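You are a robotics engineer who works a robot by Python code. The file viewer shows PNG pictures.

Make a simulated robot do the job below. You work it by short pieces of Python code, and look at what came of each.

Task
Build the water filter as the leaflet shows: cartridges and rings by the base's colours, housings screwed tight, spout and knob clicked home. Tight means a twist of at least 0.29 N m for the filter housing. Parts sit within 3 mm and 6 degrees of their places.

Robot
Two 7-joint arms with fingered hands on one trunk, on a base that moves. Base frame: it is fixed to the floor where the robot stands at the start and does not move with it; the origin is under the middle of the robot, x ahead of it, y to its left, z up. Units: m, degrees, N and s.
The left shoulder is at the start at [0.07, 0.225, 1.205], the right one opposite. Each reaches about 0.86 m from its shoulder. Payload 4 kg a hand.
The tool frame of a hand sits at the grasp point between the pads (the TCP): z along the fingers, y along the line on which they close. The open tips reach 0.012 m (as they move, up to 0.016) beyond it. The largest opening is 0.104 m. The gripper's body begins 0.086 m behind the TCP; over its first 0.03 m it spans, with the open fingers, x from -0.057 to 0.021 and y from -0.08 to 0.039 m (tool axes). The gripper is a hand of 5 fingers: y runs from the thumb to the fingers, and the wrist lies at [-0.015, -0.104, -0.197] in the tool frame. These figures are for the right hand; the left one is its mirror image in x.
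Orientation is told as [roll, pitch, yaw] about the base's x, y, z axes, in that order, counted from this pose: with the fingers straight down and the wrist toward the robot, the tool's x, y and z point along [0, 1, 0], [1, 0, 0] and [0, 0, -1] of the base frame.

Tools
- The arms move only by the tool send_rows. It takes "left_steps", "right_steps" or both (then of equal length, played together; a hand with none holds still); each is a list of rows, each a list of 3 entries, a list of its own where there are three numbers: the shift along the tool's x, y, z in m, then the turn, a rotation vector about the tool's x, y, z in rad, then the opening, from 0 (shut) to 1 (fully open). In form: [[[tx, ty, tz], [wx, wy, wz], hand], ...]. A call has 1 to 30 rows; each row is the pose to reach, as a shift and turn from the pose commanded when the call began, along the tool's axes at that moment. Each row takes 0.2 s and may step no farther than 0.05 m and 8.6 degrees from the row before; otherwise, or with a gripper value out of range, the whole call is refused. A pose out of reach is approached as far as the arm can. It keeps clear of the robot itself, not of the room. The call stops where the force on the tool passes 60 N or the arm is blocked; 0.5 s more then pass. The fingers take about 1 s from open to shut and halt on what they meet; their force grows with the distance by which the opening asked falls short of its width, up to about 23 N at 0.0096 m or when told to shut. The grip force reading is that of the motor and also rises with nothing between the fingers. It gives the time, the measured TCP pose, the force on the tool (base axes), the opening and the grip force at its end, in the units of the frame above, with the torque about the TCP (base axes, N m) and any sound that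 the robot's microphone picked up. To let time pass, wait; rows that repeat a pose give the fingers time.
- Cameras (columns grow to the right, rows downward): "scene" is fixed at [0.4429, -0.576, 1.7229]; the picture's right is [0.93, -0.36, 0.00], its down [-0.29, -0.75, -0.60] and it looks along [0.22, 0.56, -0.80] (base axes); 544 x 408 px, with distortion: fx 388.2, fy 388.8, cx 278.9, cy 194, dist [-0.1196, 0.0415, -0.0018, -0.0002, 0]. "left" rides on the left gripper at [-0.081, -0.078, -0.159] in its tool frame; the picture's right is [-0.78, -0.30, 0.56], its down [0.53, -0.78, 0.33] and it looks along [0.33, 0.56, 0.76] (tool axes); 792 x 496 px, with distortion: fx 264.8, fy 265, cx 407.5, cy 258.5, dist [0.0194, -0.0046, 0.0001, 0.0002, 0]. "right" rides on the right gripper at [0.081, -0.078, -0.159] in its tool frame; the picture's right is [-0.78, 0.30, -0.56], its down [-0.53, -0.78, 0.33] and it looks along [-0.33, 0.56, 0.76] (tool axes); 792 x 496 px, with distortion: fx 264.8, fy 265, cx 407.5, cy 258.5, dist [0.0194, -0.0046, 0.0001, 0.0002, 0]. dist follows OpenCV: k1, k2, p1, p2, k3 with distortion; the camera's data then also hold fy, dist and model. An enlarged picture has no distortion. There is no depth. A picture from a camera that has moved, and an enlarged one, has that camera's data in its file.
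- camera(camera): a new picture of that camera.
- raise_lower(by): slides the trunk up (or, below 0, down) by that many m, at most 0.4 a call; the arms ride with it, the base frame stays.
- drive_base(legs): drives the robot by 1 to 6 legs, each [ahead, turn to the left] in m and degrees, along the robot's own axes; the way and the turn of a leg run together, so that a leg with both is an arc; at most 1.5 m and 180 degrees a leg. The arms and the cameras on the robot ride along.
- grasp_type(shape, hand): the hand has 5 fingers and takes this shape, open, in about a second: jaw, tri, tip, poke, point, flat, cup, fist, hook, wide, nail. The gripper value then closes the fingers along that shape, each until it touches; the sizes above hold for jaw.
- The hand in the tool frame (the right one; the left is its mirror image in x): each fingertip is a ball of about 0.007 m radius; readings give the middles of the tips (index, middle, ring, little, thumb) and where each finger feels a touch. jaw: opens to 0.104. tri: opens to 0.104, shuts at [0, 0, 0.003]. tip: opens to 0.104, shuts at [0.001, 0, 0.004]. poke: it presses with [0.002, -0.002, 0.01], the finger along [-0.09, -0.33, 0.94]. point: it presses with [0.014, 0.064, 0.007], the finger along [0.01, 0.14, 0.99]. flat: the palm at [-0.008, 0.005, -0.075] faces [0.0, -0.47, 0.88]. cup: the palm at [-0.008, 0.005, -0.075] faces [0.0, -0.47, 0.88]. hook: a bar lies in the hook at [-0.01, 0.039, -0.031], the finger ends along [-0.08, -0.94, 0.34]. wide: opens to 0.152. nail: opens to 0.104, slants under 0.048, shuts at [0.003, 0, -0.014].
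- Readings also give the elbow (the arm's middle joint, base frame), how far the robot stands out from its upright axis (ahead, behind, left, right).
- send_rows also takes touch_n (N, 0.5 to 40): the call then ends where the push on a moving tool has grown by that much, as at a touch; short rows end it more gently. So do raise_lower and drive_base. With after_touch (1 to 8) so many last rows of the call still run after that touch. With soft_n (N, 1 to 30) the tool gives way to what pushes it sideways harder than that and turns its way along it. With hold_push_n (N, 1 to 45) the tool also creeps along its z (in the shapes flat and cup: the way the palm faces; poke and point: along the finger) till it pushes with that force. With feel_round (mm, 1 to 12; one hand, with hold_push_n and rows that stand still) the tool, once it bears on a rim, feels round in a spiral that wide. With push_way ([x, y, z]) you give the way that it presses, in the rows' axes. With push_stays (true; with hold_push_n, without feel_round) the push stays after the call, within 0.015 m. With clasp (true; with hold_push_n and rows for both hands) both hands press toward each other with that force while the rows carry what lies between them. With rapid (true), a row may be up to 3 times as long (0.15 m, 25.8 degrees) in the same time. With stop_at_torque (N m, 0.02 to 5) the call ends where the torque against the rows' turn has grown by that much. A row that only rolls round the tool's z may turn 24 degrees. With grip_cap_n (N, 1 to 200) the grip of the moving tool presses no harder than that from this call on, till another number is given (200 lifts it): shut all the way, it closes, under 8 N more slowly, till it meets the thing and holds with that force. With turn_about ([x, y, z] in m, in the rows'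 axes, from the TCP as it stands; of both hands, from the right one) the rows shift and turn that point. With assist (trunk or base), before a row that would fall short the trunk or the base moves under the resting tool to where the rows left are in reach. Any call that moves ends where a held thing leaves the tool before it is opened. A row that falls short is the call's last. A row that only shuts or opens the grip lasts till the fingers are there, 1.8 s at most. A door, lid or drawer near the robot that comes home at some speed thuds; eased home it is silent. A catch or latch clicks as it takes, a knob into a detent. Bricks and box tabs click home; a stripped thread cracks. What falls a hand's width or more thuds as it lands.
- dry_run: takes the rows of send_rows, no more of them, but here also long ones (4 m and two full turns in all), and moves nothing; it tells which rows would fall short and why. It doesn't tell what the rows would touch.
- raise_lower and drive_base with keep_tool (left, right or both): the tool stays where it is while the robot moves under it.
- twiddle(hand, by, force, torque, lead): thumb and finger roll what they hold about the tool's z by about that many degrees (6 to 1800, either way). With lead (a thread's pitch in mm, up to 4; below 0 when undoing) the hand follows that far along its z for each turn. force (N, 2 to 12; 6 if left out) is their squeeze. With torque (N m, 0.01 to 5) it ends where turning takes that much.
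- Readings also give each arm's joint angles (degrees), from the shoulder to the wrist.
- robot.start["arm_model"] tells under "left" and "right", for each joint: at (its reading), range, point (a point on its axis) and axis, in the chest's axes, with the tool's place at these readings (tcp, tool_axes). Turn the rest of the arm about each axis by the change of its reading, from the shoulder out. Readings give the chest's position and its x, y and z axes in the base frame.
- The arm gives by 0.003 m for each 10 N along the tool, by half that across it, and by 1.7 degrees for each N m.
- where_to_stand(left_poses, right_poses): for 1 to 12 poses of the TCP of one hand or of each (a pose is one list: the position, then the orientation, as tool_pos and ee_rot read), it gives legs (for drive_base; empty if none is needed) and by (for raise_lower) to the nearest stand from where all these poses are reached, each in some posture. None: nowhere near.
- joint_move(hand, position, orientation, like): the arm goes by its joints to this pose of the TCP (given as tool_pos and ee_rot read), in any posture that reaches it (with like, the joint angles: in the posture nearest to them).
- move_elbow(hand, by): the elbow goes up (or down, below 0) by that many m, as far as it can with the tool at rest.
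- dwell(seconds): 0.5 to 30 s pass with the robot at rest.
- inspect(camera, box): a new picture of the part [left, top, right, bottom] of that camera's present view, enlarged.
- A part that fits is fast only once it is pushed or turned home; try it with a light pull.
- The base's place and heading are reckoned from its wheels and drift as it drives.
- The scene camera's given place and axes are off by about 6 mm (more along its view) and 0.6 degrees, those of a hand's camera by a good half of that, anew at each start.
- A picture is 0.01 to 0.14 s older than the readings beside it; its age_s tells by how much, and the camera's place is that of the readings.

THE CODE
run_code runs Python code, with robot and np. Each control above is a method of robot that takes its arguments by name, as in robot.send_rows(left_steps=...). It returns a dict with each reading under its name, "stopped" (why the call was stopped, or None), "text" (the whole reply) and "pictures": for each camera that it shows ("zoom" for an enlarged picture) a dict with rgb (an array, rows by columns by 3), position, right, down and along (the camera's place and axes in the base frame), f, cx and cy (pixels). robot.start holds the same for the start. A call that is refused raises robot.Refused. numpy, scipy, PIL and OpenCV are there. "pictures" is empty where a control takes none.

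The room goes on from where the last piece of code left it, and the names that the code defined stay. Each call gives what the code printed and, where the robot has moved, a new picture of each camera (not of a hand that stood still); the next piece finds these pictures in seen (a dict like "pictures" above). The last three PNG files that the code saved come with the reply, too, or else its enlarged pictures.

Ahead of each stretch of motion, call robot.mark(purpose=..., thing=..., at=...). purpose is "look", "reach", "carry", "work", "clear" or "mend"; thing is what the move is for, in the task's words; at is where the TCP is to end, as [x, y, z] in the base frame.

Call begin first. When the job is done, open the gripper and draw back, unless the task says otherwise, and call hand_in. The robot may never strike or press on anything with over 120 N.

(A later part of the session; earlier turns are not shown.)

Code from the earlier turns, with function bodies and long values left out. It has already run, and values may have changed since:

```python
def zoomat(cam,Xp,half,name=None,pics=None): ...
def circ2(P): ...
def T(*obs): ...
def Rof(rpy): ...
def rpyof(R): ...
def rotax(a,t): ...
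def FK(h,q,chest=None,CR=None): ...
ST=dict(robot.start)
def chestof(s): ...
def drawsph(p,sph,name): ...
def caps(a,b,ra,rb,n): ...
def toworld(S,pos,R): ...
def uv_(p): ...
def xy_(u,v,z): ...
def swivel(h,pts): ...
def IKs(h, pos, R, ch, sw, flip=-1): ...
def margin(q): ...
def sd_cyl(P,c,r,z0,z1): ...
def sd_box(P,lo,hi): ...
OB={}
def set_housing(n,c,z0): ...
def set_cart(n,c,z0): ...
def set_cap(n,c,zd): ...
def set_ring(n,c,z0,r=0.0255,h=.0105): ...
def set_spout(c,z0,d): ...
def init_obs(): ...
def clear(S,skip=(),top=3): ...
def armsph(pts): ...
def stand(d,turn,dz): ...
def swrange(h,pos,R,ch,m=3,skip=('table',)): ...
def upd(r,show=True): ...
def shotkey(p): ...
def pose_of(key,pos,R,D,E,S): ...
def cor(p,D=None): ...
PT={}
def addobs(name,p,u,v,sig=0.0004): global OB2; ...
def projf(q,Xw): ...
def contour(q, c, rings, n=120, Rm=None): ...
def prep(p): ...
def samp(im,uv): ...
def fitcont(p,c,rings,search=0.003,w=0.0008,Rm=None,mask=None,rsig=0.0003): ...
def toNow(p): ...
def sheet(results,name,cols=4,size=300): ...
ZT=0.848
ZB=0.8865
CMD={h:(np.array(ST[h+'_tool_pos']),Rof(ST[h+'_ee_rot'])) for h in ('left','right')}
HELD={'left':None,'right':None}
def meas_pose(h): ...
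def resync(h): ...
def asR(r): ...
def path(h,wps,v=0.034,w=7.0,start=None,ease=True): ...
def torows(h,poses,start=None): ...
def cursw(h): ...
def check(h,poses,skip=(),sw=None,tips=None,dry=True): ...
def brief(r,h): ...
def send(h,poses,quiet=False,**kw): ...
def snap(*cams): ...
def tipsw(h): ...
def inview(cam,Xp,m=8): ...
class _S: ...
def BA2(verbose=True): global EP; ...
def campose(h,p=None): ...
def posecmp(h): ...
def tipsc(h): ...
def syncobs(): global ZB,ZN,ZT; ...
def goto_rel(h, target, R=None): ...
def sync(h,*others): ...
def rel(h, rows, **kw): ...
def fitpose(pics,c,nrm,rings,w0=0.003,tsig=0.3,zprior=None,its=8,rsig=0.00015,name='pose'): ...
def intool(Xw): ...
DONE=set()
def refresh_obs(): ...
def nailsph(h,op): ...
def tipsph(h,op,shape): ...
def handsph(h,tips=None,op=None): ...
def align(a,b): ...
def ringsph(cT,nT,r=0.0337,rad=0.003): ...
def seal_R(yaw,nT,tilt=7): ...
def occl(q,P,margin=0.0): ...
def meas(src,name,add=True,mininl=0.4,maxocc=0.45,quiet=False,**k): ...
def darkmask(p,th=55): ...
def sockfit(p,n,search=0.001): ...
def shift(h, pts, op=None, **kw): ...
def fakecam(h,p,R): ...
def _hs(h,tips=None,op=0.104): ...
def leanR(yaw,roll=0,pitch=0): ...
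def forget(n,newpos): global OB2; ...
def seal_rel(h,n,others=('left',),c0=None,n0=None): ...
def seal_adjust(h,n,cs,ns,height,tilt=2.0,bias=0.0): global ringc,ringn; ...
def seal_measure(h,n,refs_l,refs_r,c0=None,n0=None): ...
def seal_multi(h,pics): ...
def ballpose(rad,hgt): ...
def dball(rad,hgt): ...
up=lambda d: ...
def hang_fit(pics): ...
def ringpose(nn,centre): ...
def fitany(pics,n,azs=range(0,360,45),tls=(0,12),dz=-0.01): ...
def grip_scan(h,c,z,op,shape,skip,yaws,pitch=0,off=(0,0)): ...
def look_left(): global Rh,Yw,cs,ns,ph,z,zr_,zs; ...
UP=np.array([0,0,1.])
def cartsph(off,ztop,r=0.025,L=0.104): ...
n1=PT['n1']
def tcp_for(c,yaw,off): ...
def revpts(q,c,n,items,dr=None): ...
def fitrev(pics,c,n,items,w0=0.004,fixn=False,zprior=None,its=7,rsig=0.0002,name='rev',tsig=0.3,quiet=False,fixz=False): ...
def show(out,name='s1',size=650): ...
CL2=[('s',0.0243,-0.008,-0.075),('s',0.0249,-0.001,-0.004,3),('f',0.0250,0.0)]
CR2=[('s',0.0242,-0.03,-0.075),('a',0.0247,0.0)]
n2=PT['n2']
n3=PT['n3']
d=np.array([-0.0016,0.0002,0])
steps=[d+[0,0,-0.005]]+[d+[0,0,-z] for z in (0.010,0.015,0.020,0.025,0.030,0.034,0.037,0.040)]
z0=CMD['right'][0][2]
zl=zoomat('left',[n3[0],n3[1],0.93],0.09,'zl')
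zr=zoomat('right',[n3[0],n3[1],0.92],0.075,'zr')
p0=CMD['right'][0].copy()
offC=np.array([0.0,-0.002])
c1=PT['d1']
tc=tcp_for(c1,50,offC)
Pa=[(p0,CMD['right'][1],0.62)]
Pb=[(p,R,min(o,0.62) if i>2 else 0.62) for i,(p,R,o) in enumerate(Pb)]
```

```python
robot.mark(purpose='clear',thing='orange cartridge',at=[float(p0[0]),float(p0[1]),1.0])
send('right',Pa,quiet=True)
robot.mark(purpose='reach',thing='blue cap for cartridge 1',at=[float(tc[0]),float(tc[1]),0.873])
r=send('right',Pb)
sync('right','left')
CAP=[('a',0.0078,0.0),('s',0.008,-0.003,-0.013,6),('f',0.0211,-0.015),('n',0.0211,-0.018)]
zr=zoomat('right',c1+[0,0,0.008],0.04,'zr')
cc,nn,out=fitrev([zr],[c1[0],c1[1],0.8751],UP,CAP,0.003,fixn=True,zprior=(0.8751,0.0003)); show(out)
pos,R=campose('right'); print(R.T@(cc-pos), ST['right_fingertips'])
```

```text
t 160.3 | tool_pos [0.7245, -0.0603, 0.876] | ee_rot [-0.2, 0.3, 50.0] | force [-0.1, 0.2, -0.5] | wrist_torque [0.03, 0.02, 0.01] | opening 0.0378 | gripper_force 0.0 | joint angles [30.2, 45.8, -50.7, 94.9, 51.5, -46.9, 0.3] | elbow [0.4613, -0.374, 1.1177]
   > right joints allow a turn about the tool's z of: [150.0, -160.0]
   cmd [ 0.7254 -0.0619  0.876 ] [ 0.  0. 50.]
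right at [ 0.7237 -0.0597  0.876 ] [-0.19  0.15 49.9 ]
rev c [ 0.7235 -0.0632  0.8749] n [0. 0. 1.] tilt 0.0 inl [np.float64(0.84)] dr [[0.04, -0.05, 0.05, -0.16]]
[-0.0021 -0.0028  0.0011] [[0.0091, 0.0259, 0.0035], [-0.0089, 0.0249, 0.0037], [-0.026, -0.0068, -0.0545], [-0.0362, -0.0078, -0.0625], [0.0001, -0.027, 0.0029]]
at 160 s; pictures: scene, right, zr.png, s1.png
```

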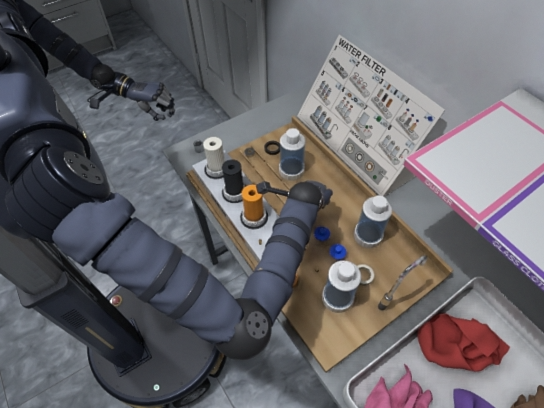

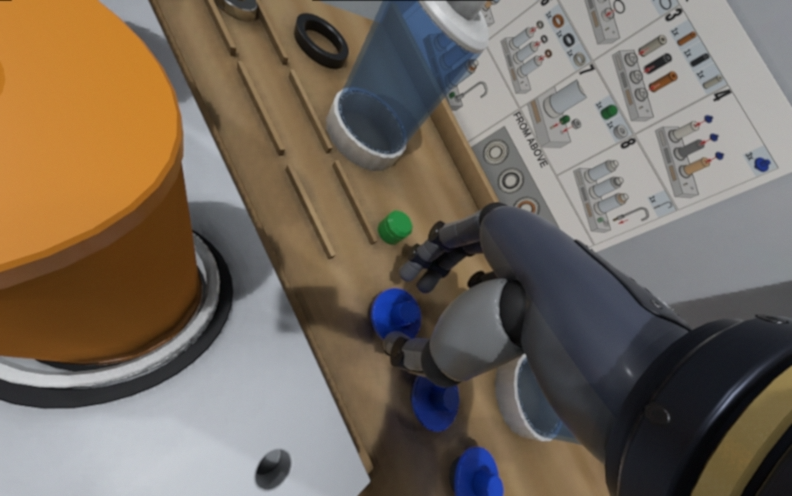

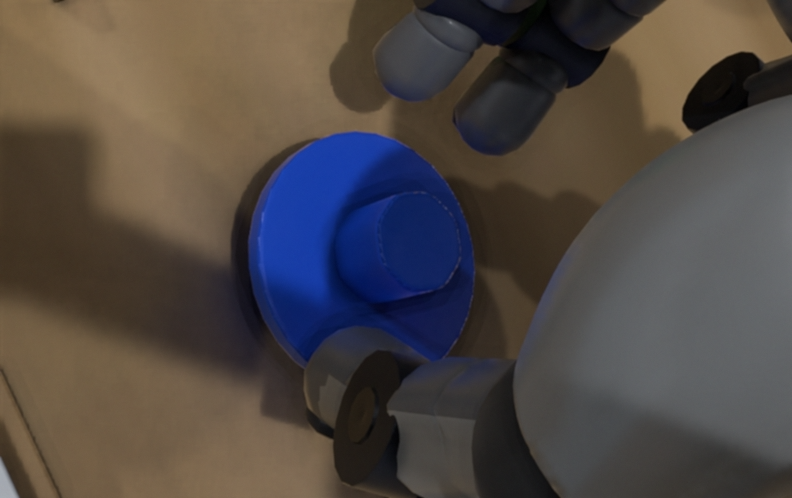

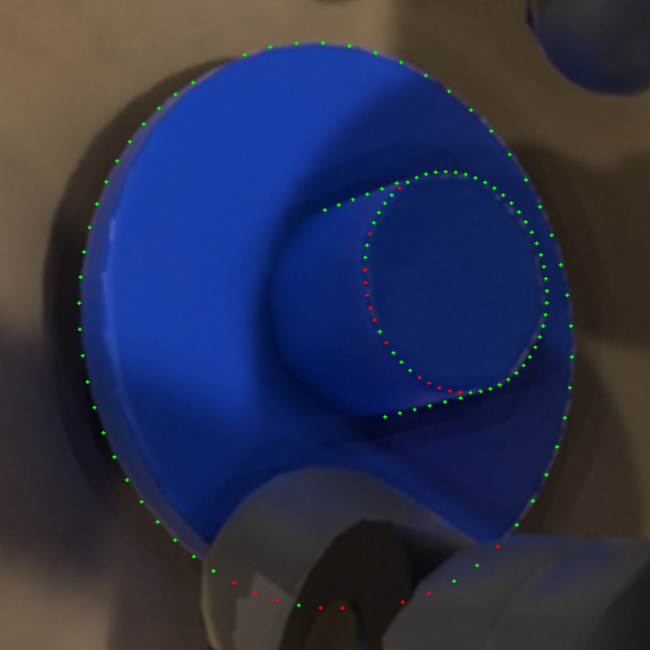

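```python
q=R.T@(cc-pos); dd=[q[0],q[1]-0.0003,q[2]+0.0027]
r=rel('right',[[dd,[0,0,0],0.3],[dd,[0,0,0],0.0]],grip_cap_n=10)
print(ST['right_fingertips'])
zr=zoomat('right',c1+[0,0,0.008],0.04,'zr')
cc,nn,out=fitrev([zr],[c1[0],c1[1],0.8751],UP,CAP,0.002,zprior=(0.8751,0.0005),tsig=0.1)
pos,R=campose('right'); print(R.T@(cc-pos),R.T@nn)
```

```text
t 162.1 | tool_pos [0.7268, -0.0657, 0.8745] | ee_rot [-0.2, 0.2, 50.0] | force [1.2, 0.2, 0.2] | wrist_torque [0.0, -0.03, -0.01] | opening 0.0072 | gripper_force 6.9 | joint angles [29.9, 46.3, -50.6, 94.6, 52.0, -46.3, -0.3] | elbow [0.4607, -0.3783, 1.1189]
   > right_touch: [[0.0043, 0.0058, 0.0044], [-0.005, 0.0051, 0.0034], -, -, [-0.0006, -0.0079, 0.0024]]
   > right joints allow a turn about the tool's z of: [150.0, -160.0]
right at [ 0.7247 -0.0639  0.8743] [-0.37  0.12 49.93]
[[0.0087, 0.0096, 0.0044], [-0.0093, 0.0083, 0.0039], [-0.0251, -0.0071, -0.0573], [-0.0365, -0.0084, -0.0629], [0.0, -0.0144, 0.0031]]
rev c [ 0.7239 -0.064   0.8747] n [ 0.0007 -0.0054  1.    ] tilt 0.3 inl [np.float64(0.79)] dr [[-0.25, -0.05, -0.02, -0.01]]
[ 0.0005 -0.0006 -0.0005] [-0.0104 -0.0057 -0.9999]
at 162 s; pictures: scene, right, zr.png
```

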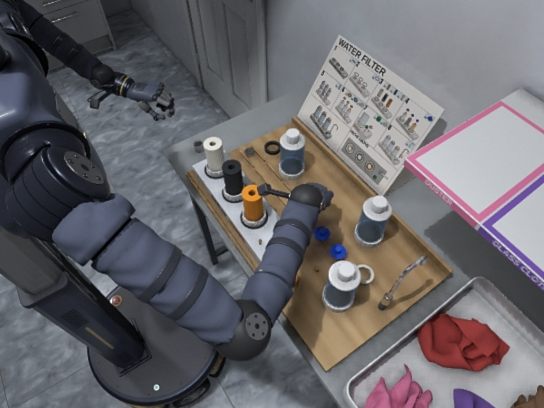

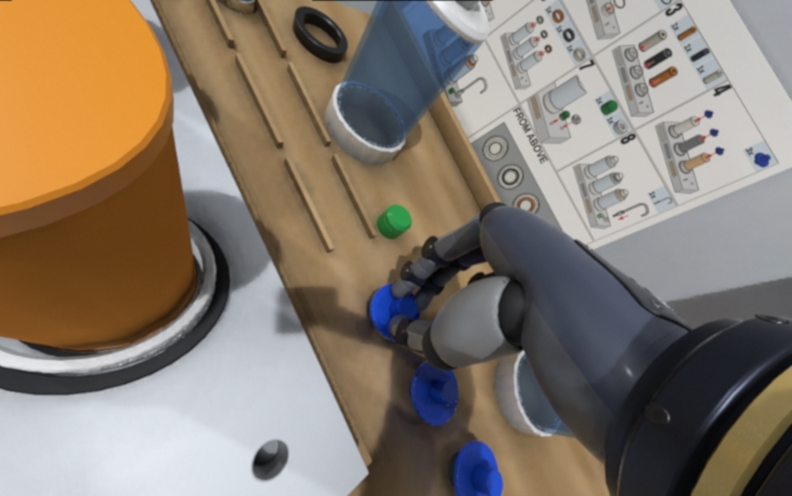

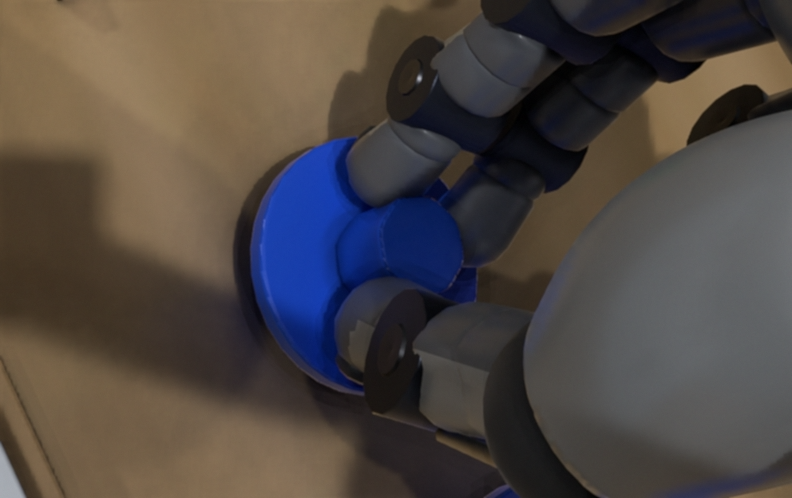

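```python
offC=np.array([0.0003,-0.0005]); HELD['right']=np.array([[0,0,0.016,0.021],[0,0,0.026,0.008]])
p0=CMD['right'][0].copy(); t1=tcp_for(PT['n1'],50,offC); zh=1.026
P=path('right',[([p0[0],p0[1],0.905],50,0.0),([p0[0]-0.02,p0[1]+0.03,0.98],50,0.0),([0.62,0.10,1.045],50,0.0),([t1[0]+0.01,t1[1]-0.006,1.042],50,0.0),([t1[0],t1[1],zh],50,0.0)],v=0.034)
check('right',P,skip=('cap1',))
```

```text
14 rows; clearance: [('held', 'table', 0.0043, 0, 0), ('held', 'white', 0.0049, 13, 0), ('held', 'cap2', 0.0228, 0, 0), ('hand', 'table', 0.0293, 0, 39), ('hand', 'white', 0.0299, 13, 39), ('hand', 'cap2', 0.0359, 0, 32)]
end q [ 61.  21. -82. 121.  34. -82.  59.]
dry: every row is in reach
right fingertips at the last pose, as now bent (base frame): [[0.544, 0.177, 1.023], [0.557, 0.164, 1.023], [0.56, 0.142, 1.084], [0.567, 0.134, 1.09], [0.536, 0.153, 1.024]]
at 162 s; pictures: scene
```

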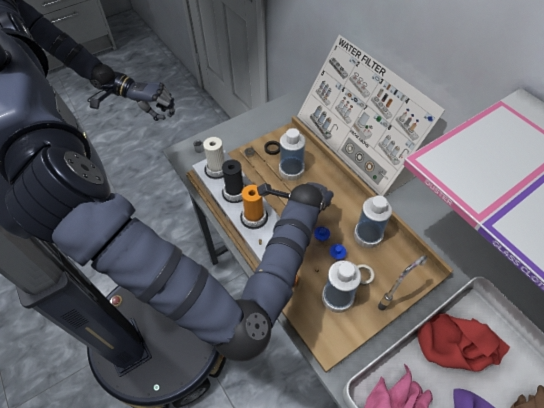

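```python
robot.mark(purpose='carry',thing='blue cap for cartridge 1',at=[float(t1[0]),float(t1[1]),1.003])
r=send('right',P)
forget('d1',np.array([n1[0],n1[1],1.01])); DONE.add('cap1'); OB.pop('cap1',None)
sync('right','left')
zl=zoomat('left',[n1[0],n1[1],0.99],0.05,'zl'); zr=zoomat('right',[n1[0],n1[1],0.995],0.045,'zr')
```

```text
t 165.4 | tool_pos [0.5462, 0.1649, 1.0268] | ee_rot [0.3, -0.1, 49.8] | force [0.1, 0.8, 0.0] | wrist_torque [-0.01, 0.01, 0.02] | opening 0.0068 | gripper_force 9.9 | joint angles [43.1, 16.3, -65.0, 121.3, 25.6, -90.2, 42.3] | elbow [0.5188, -0.2083, 1.0924]
   > right_touch: [[0.0057, 0.0059, 0.0032], [-0.0051, 0.0048, 0.0039], -, -, [-0.0003, -0.0074, 0.003]]
   > right joints allow a turn about the tool's z of: [40.0, -220.0]
   cmd [0.5426 0.1666 1.026 ] [ 0.  0. 50.]
right at [0.5464 0.1659 1.0265] [ 0.25 -0.18 49.89]
at 165 s; pictures: scene, right, zl.png, zr.png
```

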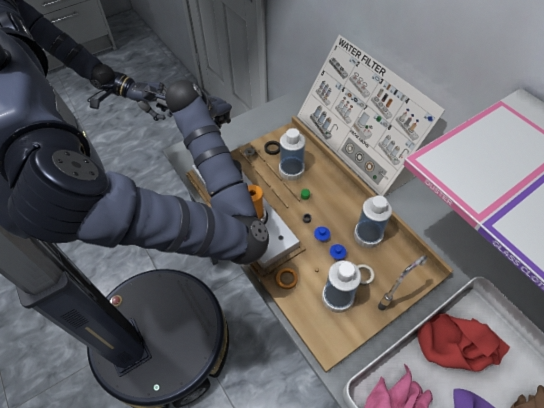

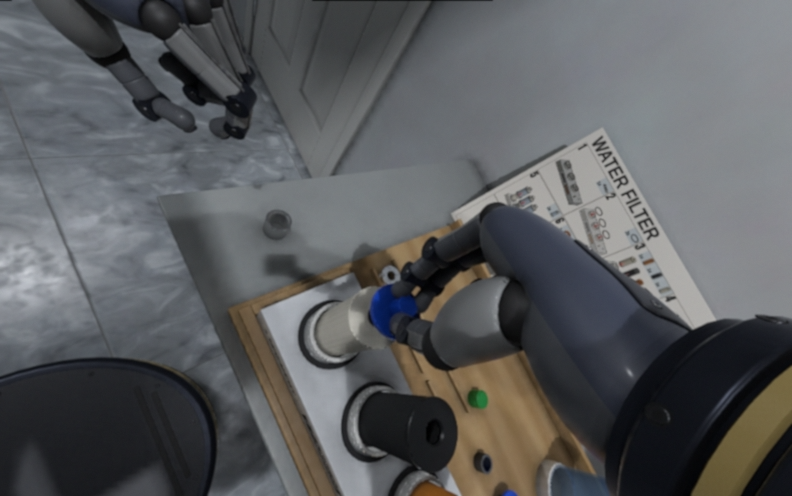

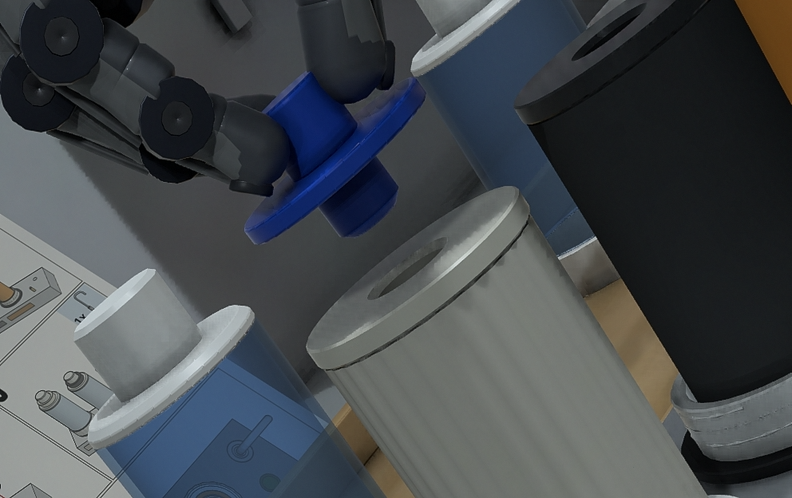

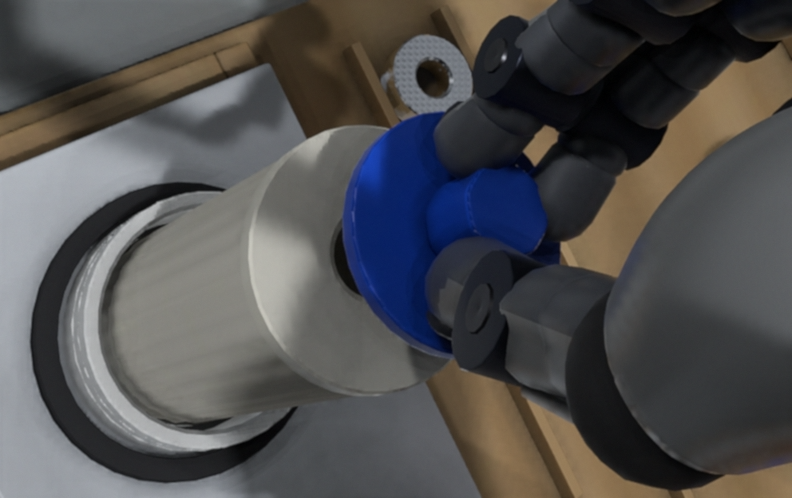

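```python
CAPL=[('s',0.008,-0.002,-0.012,6),('s',0.0211,-0.0155,-0.0175,3),('s',0.0074,-0.020,-0.027,8),('n',0.0211,-0.018),('f',0.0211,-0.015)]
CAPR=[('a',0.0078,0.0),('s',0.008,-0.003,-0.013,6),('f',0.0211,-0.015),('n',0.0211,-0.018)]
CTL=[('s',0.0243,-0.008,-0.05),('s',0.0249,-0.001,-0.004,3),('f',0.0247,0.0),('a',0.0088,0.0)]
CTR=[('s',0.0242,-0.008,-0.07),('a',0.0246,0.0)]
def capfit(n,ztop=0.985):
    global zl,zr
    pos,R=campose('right'); c0=pos+R@np.r_[offC,-0.0005]
    ca,na,oa=fitrev([zl,zr],c0,UP,[CAPL,CAPR],0.003,rsig=0.0002,name='cap',tsig=0.1)
    cb,nb,ob=fitrev([zl,zr],[n[0],n[1],ztop],UP,[CTL,CTR],0.003,rsig=0.0002,name='cart',tsig=0.03)
    tip=ca-na*0.030
    print('plug tip',tip,'bore',cb,'d',(cb-tip)*1000, 'cap in tool',R.T@(ca-pos))
    o=[(a[0],dict(p=a[1]['p'],uv=np.vstack([a[1]['uv'],b[1]['uv']]),inl=np.r_[a[1]['inl'],b[1]['inl']])) for a,b in zip(oa,ob)]
    show(o); return tip,cb,ca,na
tip,cb,ca,na=capfit(PT['n1'])
```

```text
cap c [0.5454 0.1663 1.0274] n [0.0015 0.0556 0.9985] tilt 3.2 inl [np.float64(0.78), np.float64(0.49)] dr [[-0.07, -0.06, -0.21, 0.02, -0.06], [-0.37, 0.05, 0.13, -0.21]]
cart c [0.5425 0.1669 0.9855] n [ 0.0026 -0.003   1.    ] tilt 0.2 inl [np.float64(0.91), np.float64(0.62)] dr [[0.07, 0.05, -0.13, 0.41], [0.1, -0.01]]
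plug tip [0.5453 0.1646 0.9974] bore [0.5425 0.1669 0.9855] d [ -2.8449   2.2407 -11.8734] cap in tool [ 0.001  -0.0004 -0.0009]
at 165 s; pictures: s1.png
```

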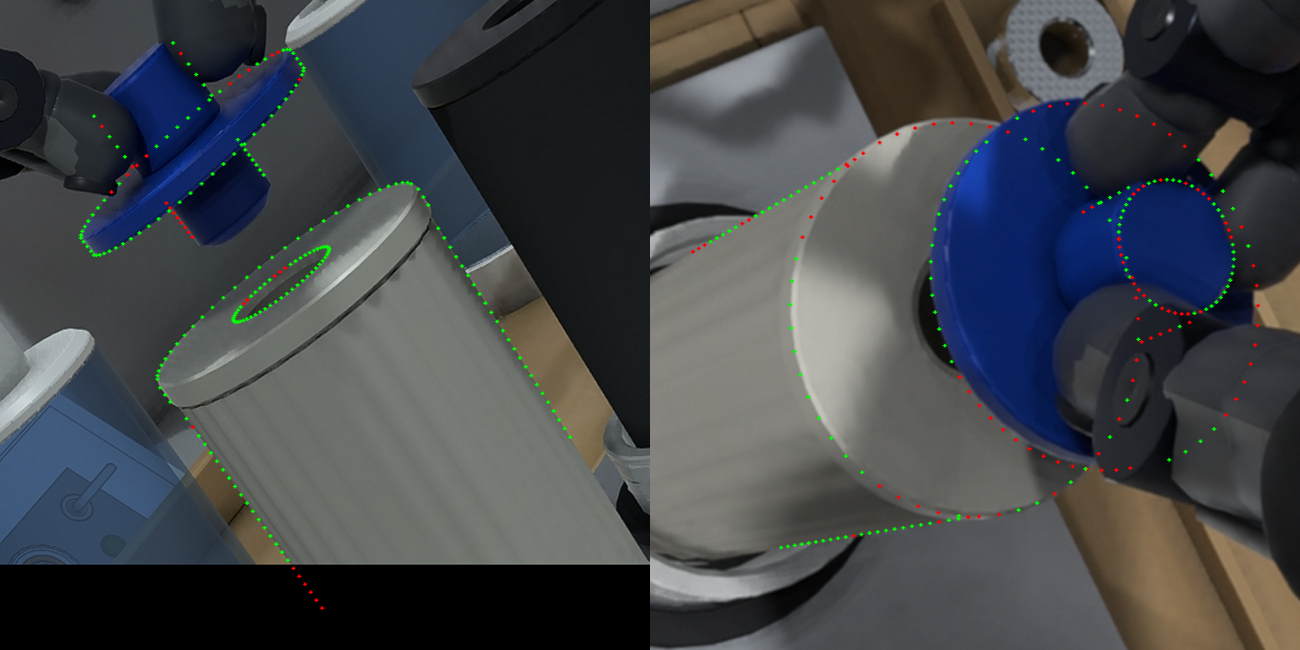

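```python
d=cb-tip; d[2]=0; d[1]-=0.0003
z0=CMD['right'][0][2]
steps=[d+[0,0,-z] for z in (0.005,0.009,0.013,0.017,0.021,0.024,0.027,0.029)]
r=shift('right',steps,touch_n=6)
print('went down',z0-CMD['right'][0][2])
snap('left')
zl=zoomat('left',[n1[0],n1[1],0.985],0.05,'zl'); zr=zoomat('right',[n1[0],n1[1],0.99],0.045,'zr')
```

```text
STOPPED: stopped in row 8 (right hand): the force on the tool changed by as much as was asked; the commanded pose now lies on the row's line, as far along as the tool got
t 167.6 | tool_pos [0.542, 0.1661, 1.0042] | ee_rot [0.4, -0.4, 49.9] | force [0.0, -0.7, 1.3] | wrist_torque [-0.01, -0.01, 0.01] | opening 0.0057 | gripper_force 10.3 | joint angles [40.6, 17.0, -66.9, 120.3, 22.4, -87.0, 42.4] | elbow [0.5071, -0.2148, 1.0853]
   > right_touch: [[0.0061, 0.0064, 0.0045], [-0.0049, 0.0052, 0.0064], -, -, [-0.0004, -0.0083, 0.0026]]
   > right joints allow a turn about the tool's z of: [40.0, -220.0]
   > stopped in row 8 (right hand): the force on the tool changed by as much as was asked; the commanded pose now lies on the row's line, as far along as the tool got
right at [0.5418 0.1657 1.0023] [ 0.22 -0.33 49.82]
went down 0.02415297674646877
at 168 s; pictures: scene, right, zl.png, zr.png
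```

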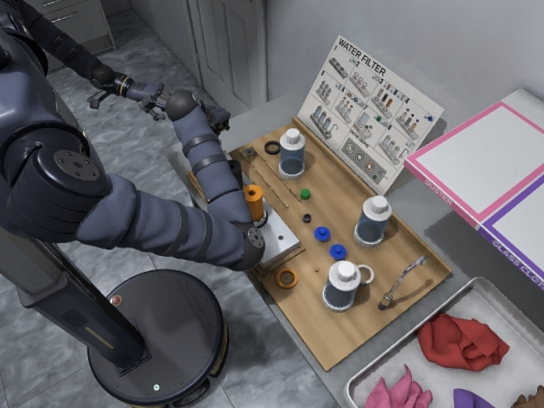

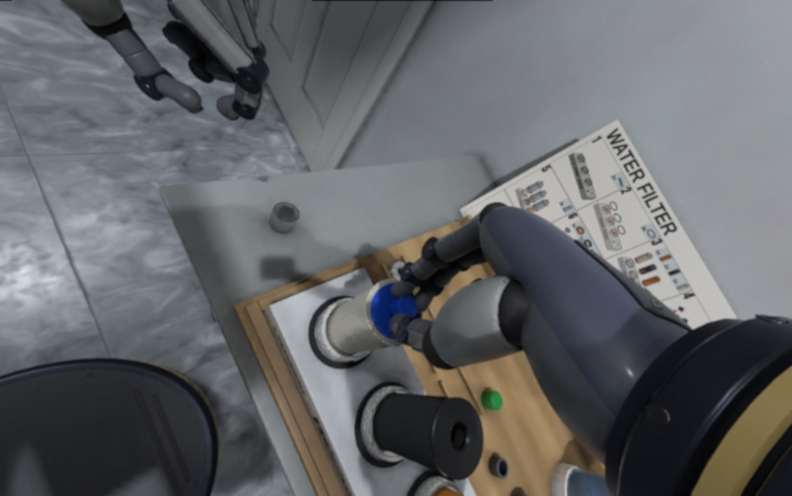

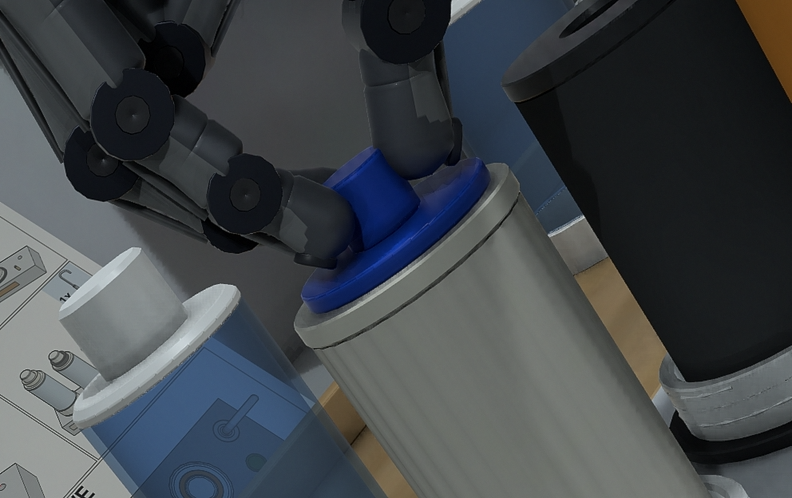

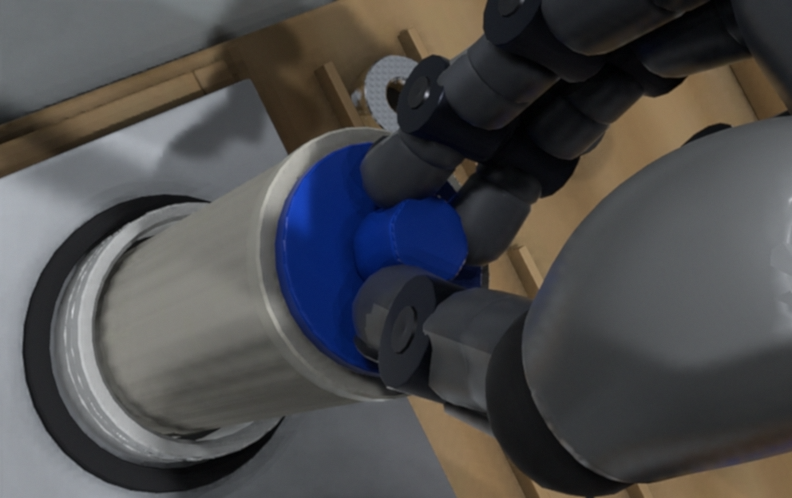

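```python
set_cap('cap1',PT['n1'],0.9855+0.0015); print(OB['cap1'])
OB['hold1']=[('c',PT['cap1'].copy(),0.011,ZT,ZT+0.016)]
HELD['right']=None
p0=CMD['right'][0].copy(); c2=PT['d2']; tc=tcp_for(c2,40,offC)
Pa=[(p0,CMD['right'][1],0.30)]
Pb=path('right',[([p0[0]+0.002,p0[1],1.03],50,0.34),([p0[0]+0.05,p0[1]-0.05,1.04],49,0.34),([0.68,-0.04,1.0],44,0.34),([tc[0]-0.006,tc[1]+0.006,0.925],40,0.34),([tc[0],tc[1],0.8745],40,0.34)],v=0.034)
Pb=[(p,R,0.34) for p,R,o in Pb]
check('right',Pa+Pb,skip=('cap2',))
```

```text
[('c', array([0.542 , 0.1664, 0.9001]), 0.021, 0.969, 0.987), ('c', array([0.542 , 0.1664, 0.9001]), 0.008, 0.987, 1.002)]
17 rows; clearance: [('hand', 'cap1', 0.004, 0, 39), ('hand', 'white', 0.0063, 0, 39), ('hand', 'table', 0.0215, 16, 39), ('hand', 'h2', 0.0249, 16, 45), ('hand', 'cap3', 0.0308, 16, 32), ('hand', 'orange', 0.0332, 8, 32)]
end q [ 12.  36. -19.  95.  45. -58. -11.]
dry: every row is in reach
right fingertips at the last pose, as now bent (base frame): [[0.741, -0.114, 0.871], [0.751, -0.129, 0.871], [0.753, -0.149, 0.94], [0.76, -0.159, 0.945], [0.729, -0.136, 0.872]]
at 168 s; pictures: scene
```

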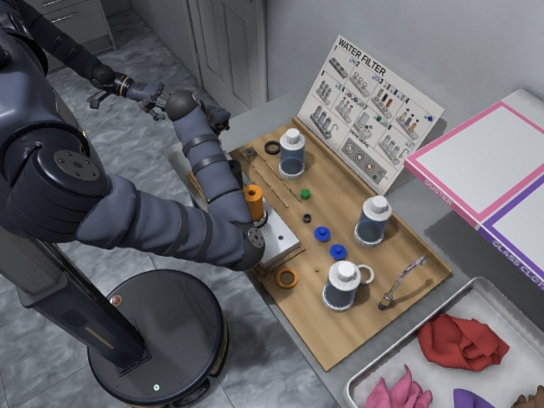

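```python
set_cap('cap1',PT['n1'],0.9885)
robot.mark(purpose='clear',thing='blue cap on cartridge 1',at=[float(p0[0]),float(p0[1]),1.03])
send('right',Pa,quiet=True)
robot.mark(purpose='reach',thing='blue cap for cartridge 2',at=[float(tc[0]),float(tc[1]),0.873])
r=send('right',Pb)
sync('right','left')
zr=zoomat('right',c2+[0,0,0.008],0.04,'zr')
cc,nn,out=fitrev([zr],[c2[0],c2[1],0.8751],UP,CAP,0.003,fixn=True,zprior=(0.8751,0.0003))
pos,R=campose('right'); print(R.T@(cc-pos), ST['right_fingertips'])
zl=zoomat('left',[n1[0],n1[1],0.985],0.05,'zl')
```

```text
t 172.8 | tool_pos [0.7391, -0.1271, 0.8771] | ee_rot [0.0, 0.4, 40.2] | force [0.2, -0.3, 0.3] | wrist_torque [-0.03, -0.03, 0.04] | opening 0.0327 | gripper_force 0.1 | joint angles [26.4, 52.4, -47.2, 95.0, 51.4, -43.7, 6.1] | elbow [0.4448, -0.4058, 1.1385]
   > right joints allow a turn about the tool's z of: [220.0, -160.0]
   cmd [ 0.7394 -0.1267  0.8745] [ 0.  0. 40.]
right at [ 0.738  -0.1259  0.8761] [-0.13  0.32 40.32]
rev c [ 0.7388 -0.1261  0.8749] n [0. 0. 1.] tilt 0.0 inl [np.float64(0.84)] dr [[-0.16, -0.1, 0.07, -0.06]]
[-0.0007  0.0005  0.0011] [[0.009, 0.0243, 0.0047], [-0.0094, 0.0242, 0.0041], [-0.0251, -0.0074, -0.0545], [-0.0365, -0.0092, -0.0625], [-0.0002, -0.0268, 0.0031]]
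at 173 s; pictures: scene, right, zr.png, zl.png
```

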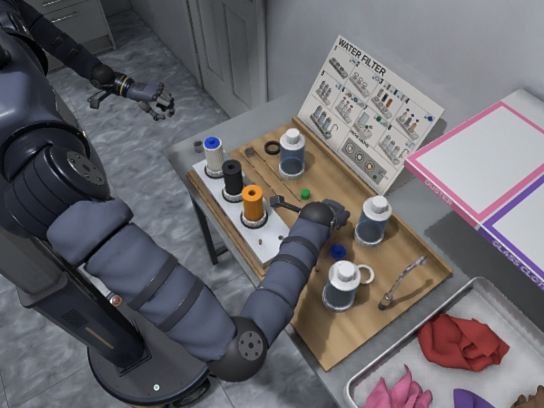

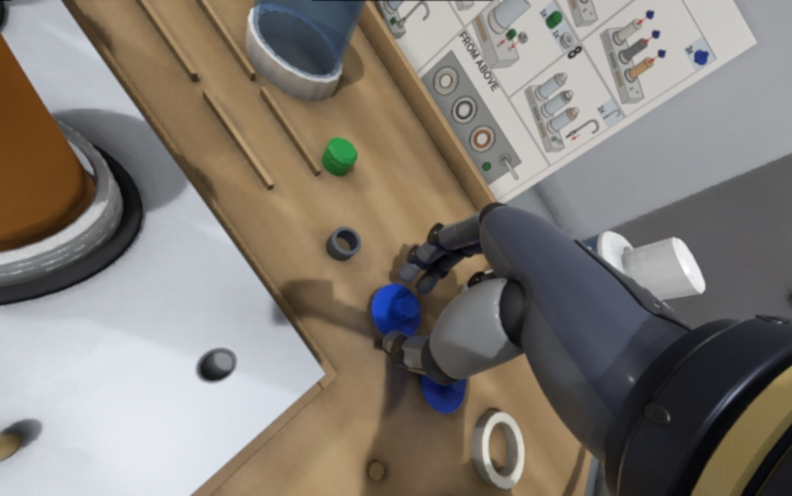

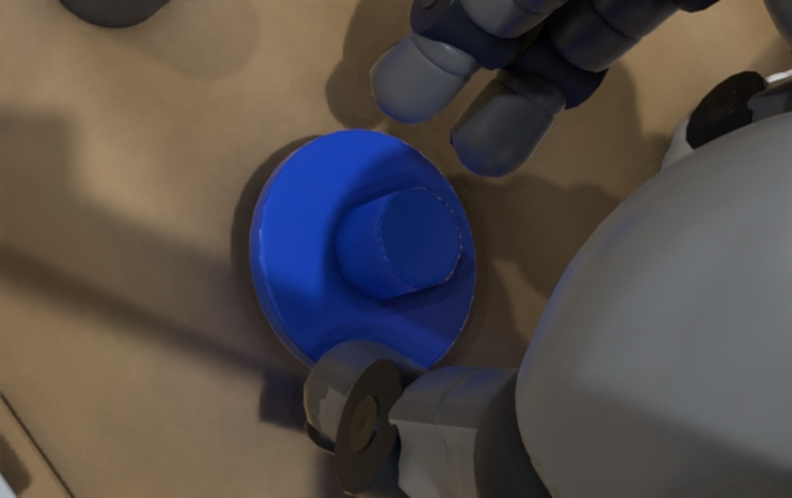

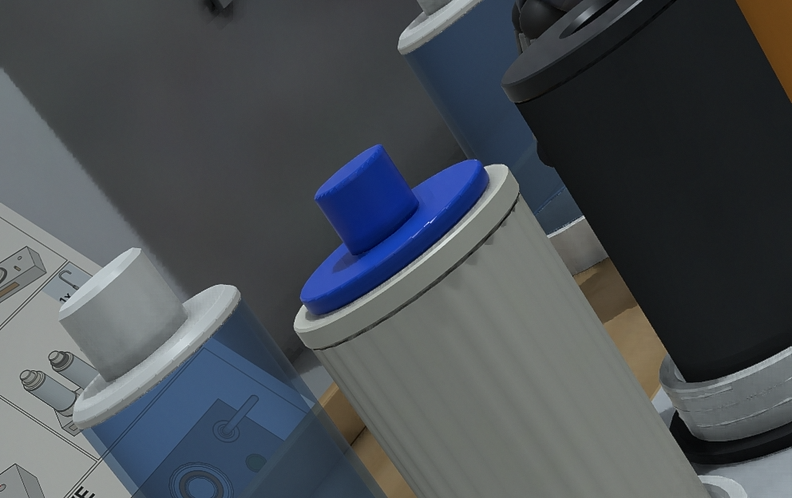

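```python
q=R.T@(cc-pos); dd=[q[0],q[1]+0.0003,q[2]+0.002]
r=rel('right',[[dd,[0,0,0],0.28],[dd,[0,0,0],0.0]],grip_cap_n=10)
print(ST['right_fingertips'])
HELD['right']=np.array([[0,0,0.016,0.021],[0,0,0.026,0.008]])
p0=CMD['right'][0].copy(); t2=tcp_for(PT['n2'],50,offC); zh=1.024
P=path('right',[([p0[0],p0[1],0.903],40,0.0),([p0[0]-0.02,p0[1]+0.04,0.98],43,0.0),([0.635,0.02,1.042],48,0.0),([t2[0]+0.01,t2[1]-0.005,1.038],50,0.0),([t2[0],t2[1],zh],50,0.0)],v=0.034)
check('right',P,skip=('cap2',))
```

```text
t 174.4 | tool_pos [0.7392, -0.1278, 0.8738] | ee_rot [0.0, 0.4, 40.2] | force [-0.3, 0.0, 0.1] | wrist_torque [0.01, -0.03, 0.01] | opening 0.006 | gripper_force 7.1 | joint angles [26.4, 52.1, -47.3, 94.2, 51.5, -43.3, 5.6] | elbow [0.4413, -0.4047, 1.1377]
   > right_touch: [[0.0065, 0.0033, 0.0054], [-0.0053, 0.0052, 0.0045], -, -, [-0.0013, -0.0074, 0.0036]]
   > right joints allow a turn about the tool's z of: [220.0, -160.0]
right at [ 0.7395 -0.1283  0.8728] [-0.1   0.32 40.28]
[[0.0101, 0.0071, 0.0044], [-0.0094, 0.0106, 0.0034], [-0.0246, -0.0065, -0.0567], [-0.0366, -0.0076, -0.0641], [0.0009, -0.014, 0.0026]]
13 rows; clearance: [('held', 'table', 0.0028, 0, 0), ('held', 'black', 0.0029, 12, 0), ('held', 'cap3', 0.0216, 0, 0), ('hand', 'h2', 0.0242, 0, 45), ('hand', 'table', 0.0278, 0, 39), ('hand', 'black', 0.0279, 12, 39)]
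end q [ 59.  40. -80. 131.  36. -74.  53.]
dry: every row is in reach
right fingertips at the last pose, as now bent (base frame): [[0.564, 0.082, 1.019], [0.581, 0.073, 1.02], [0.582, 0.049, 1.081], [0.59, 0.041, 1.088], [0.558, 0.06, 1.021]]
at 174 s; pictures: scene, right
```

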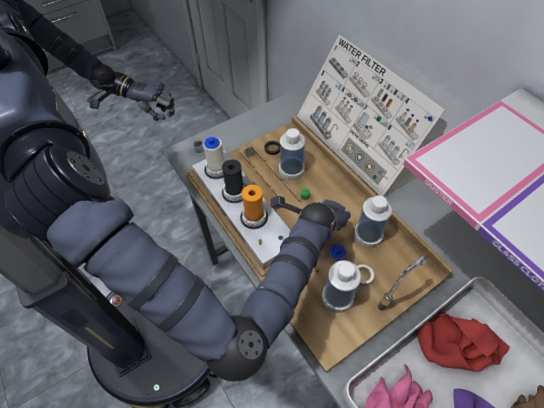

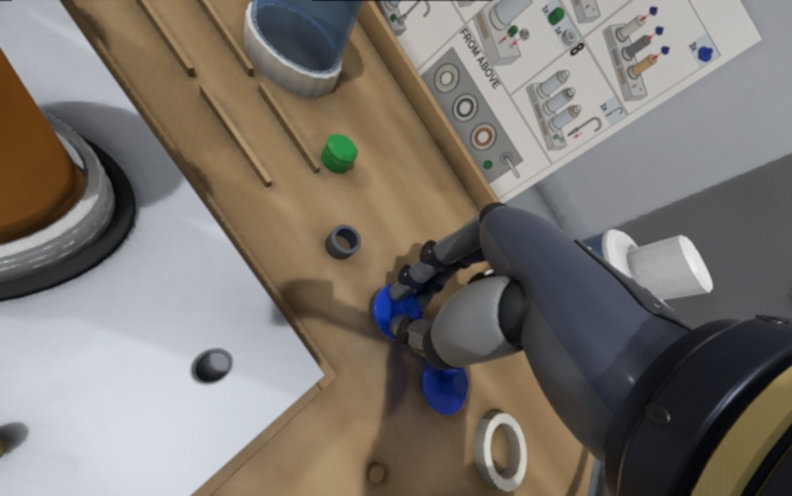

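```python
robot.mark(purpose='carry',thing='blue cap for cartridge 2',at=[float(t2[0]),float(t2[1]),1.002])
r=send('right',P)
forget('d2',np.array([n2[0],n2[1],1.01])); DONE.add('cap2'); OB.pop('cap2',None)
OB['hold2']=[('c',PT['cap2'].copy(),0.011,ZT,ZT+0.016)]
sync('right','left')
zl=zoomat('left',[n2[0],n2[1],0.99],0.05,'zl'); zr=zoomat('right',[n2[0],n2[1],0.995],0.045,'zr')
tip,cb,ca,na=capfit(PT['n2'])
```

```text
t 177.4 | tool_pos [0.5676, 0.0689, 1.0232] | ee_rot [0.0, 0.0, 49.8] | force [-0.5, -0.7, -0.6] | wrist_torque [-0.02, 0.02, 0.0] | opening 0.0052 | gripper_force 6.9 | joint angles [38.5, 33.9, -57.8, 131.1, 32.6, -84.2, 37.2] | elbow [0.4998, -0.3079, 1.1067]
   > right_touch: [[0.0065, 0.0045, 0.0034], [-0.0046, 0.0069, 0.0037], -, -, [-0.0003, -0.0073, 0.0028]]
   > right joints allow a turn about the tool's z of: [40.0, -230.0]
   cmd [0.5653 0.0692 1.024 ] [ 0.  0. 50.]
right at [0.5675 0.0703 1.0248] [ 0.07 -0.2  49.77]
cap c [0.5682 0.0699 1.0255] n [-0.0087  0.0344  0.9994] tilt 2.0 inl [np.float64(0.71), np.float64(0.7)] dr [[-0.12, -0.15, -0.25, -0.01, -0.1], [0.08, 0.05, 0.12, -0.23]]
cart c [0.5663 0.069  0.9852] n [ 0.0016 -0.0022  1.    ] tilt 0.2 inl [np.float64(0.95), np.float64(0.71)] dr [[0.13, 0.12, -0.15, 0.33], [0.15, 0.09]]
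plug tip [0.5685 0.0689 0.9956] bore [0.5663 0.069  0.9852] d [ -2.2468   0.1267 -10.3342] cap in tool [-0.0008  0.0002 -0.0008]
at 177 s; pictures: scene, right, zl.png, zr.png, s1.png
```

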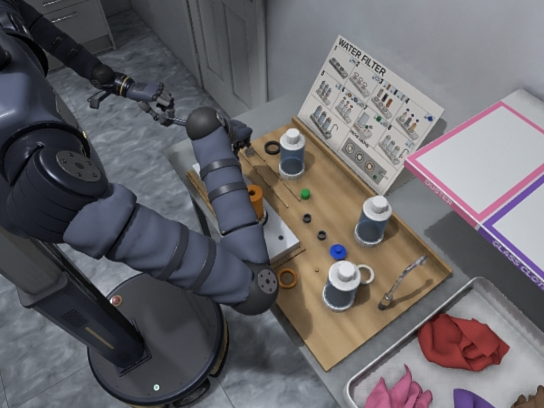

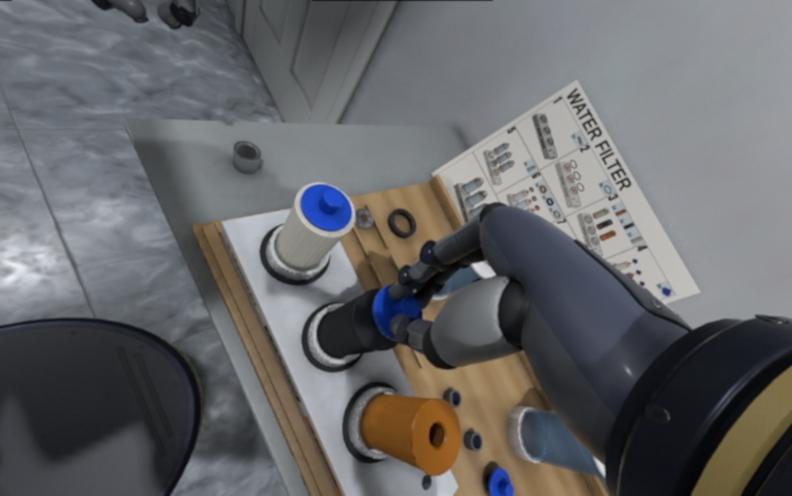

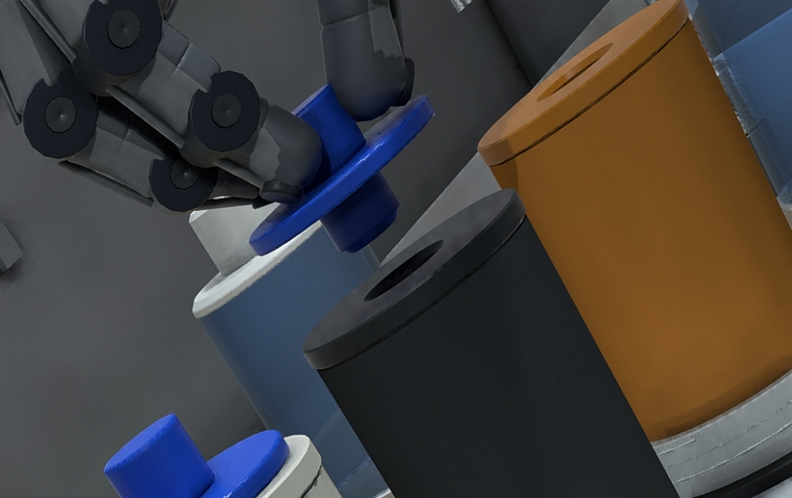

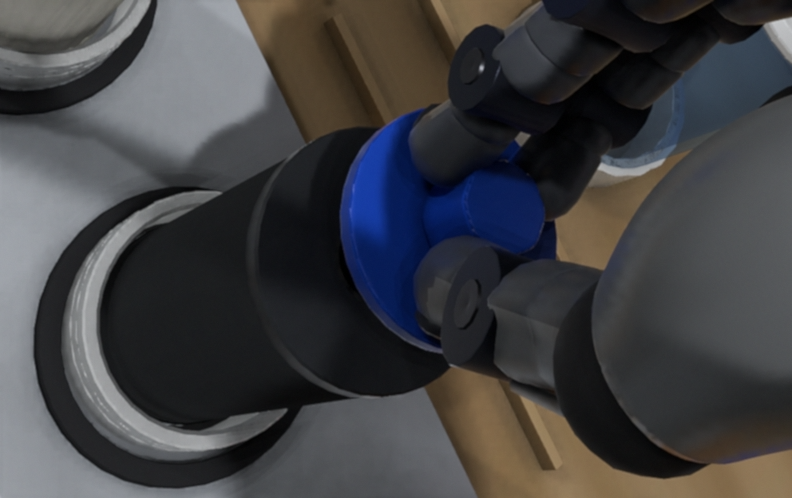

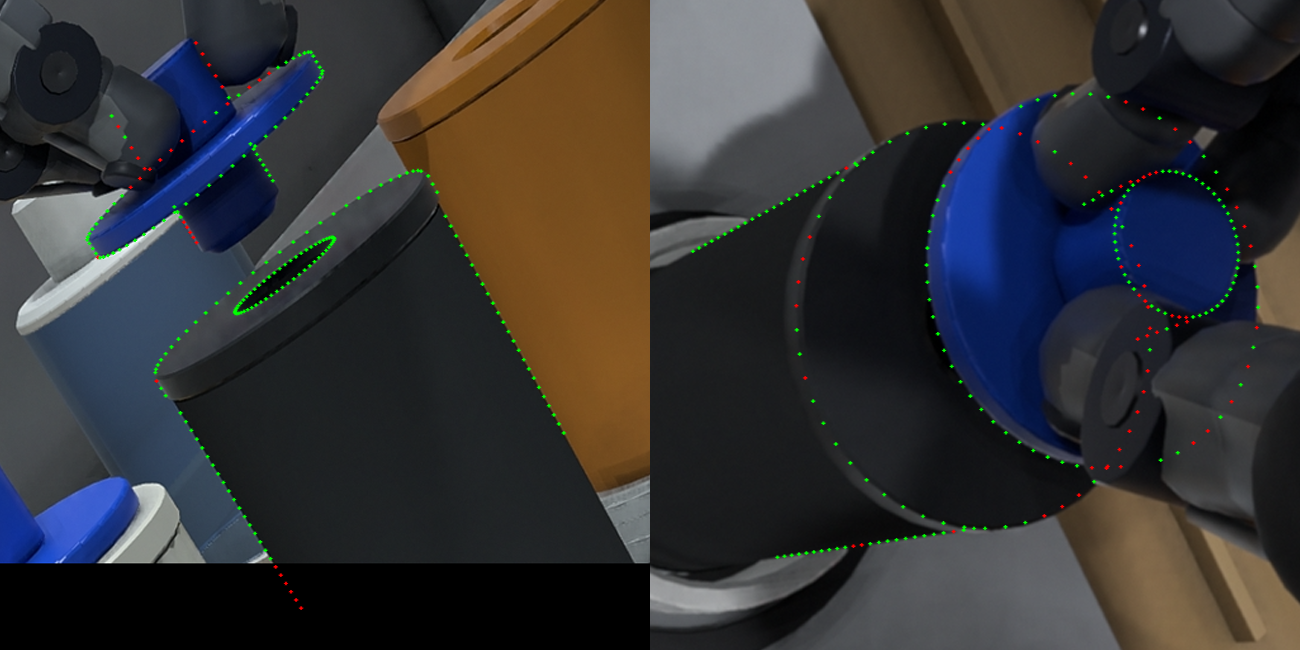

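```python
d=cb-tip; d[2]=0; d[0]+=0.0004
z0=CMD['right'][0][2]
steps=[d+[0,0,-z] for z in (0.005,0.009,0.013,0.017,0.020,0.023,0.025,0.028)]
r=shift('right',steps,touch_n=6)
print('went down',z0-CMD['right'][0][2])
snap('left')
zl=zoomat('left',[n2[0],n2[1],0.985],0.05,'zl'); zr=zoomat('right',[n2[0],n2[1],0.99],0.045,'zr')
```

```text
STOPPED: stopped in row 8 (right hand): the force on the tool changed by as much as was asked; the commanded pose now lies on the row's line, as far along as the tool got
t 179.7 | tool_pos [0.5663, 0.0715, 1.002] | ee_rot [0.2, -0.1, 50.0] | force [-0.2, -0.4, 1.2] | wrist_torque [-0.02, 0.01, 0.0] | opening 0.0056 | gripper_force 9.7 | joint angles [36.0, 34.3, -59.2, 129.5, 29.7, -81.0, 36.6] | elbow [0.4881, -0.3131, 1.0977]
   > right_touch: [[0.005, 0.004, 0.0038], [-0.0058, 0.0062, 0.0034], -, -, [0.0001, -0.0083, 0.0029]]
   > right joints allow a turn about the tool's z of: [50.0, -230.0]
   > stopped in row 8 (right hand): the force on the tool changed by as much as was asked; the commanded pose now lies on the row's line, as far along as the tool got
right at [0.5656 0.0726 1.0026] [ 0.03 -0.15 49.88]
went down 0.022212615452110507
at 180 s; pictures: scene, right, zl.png, zr.png
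```

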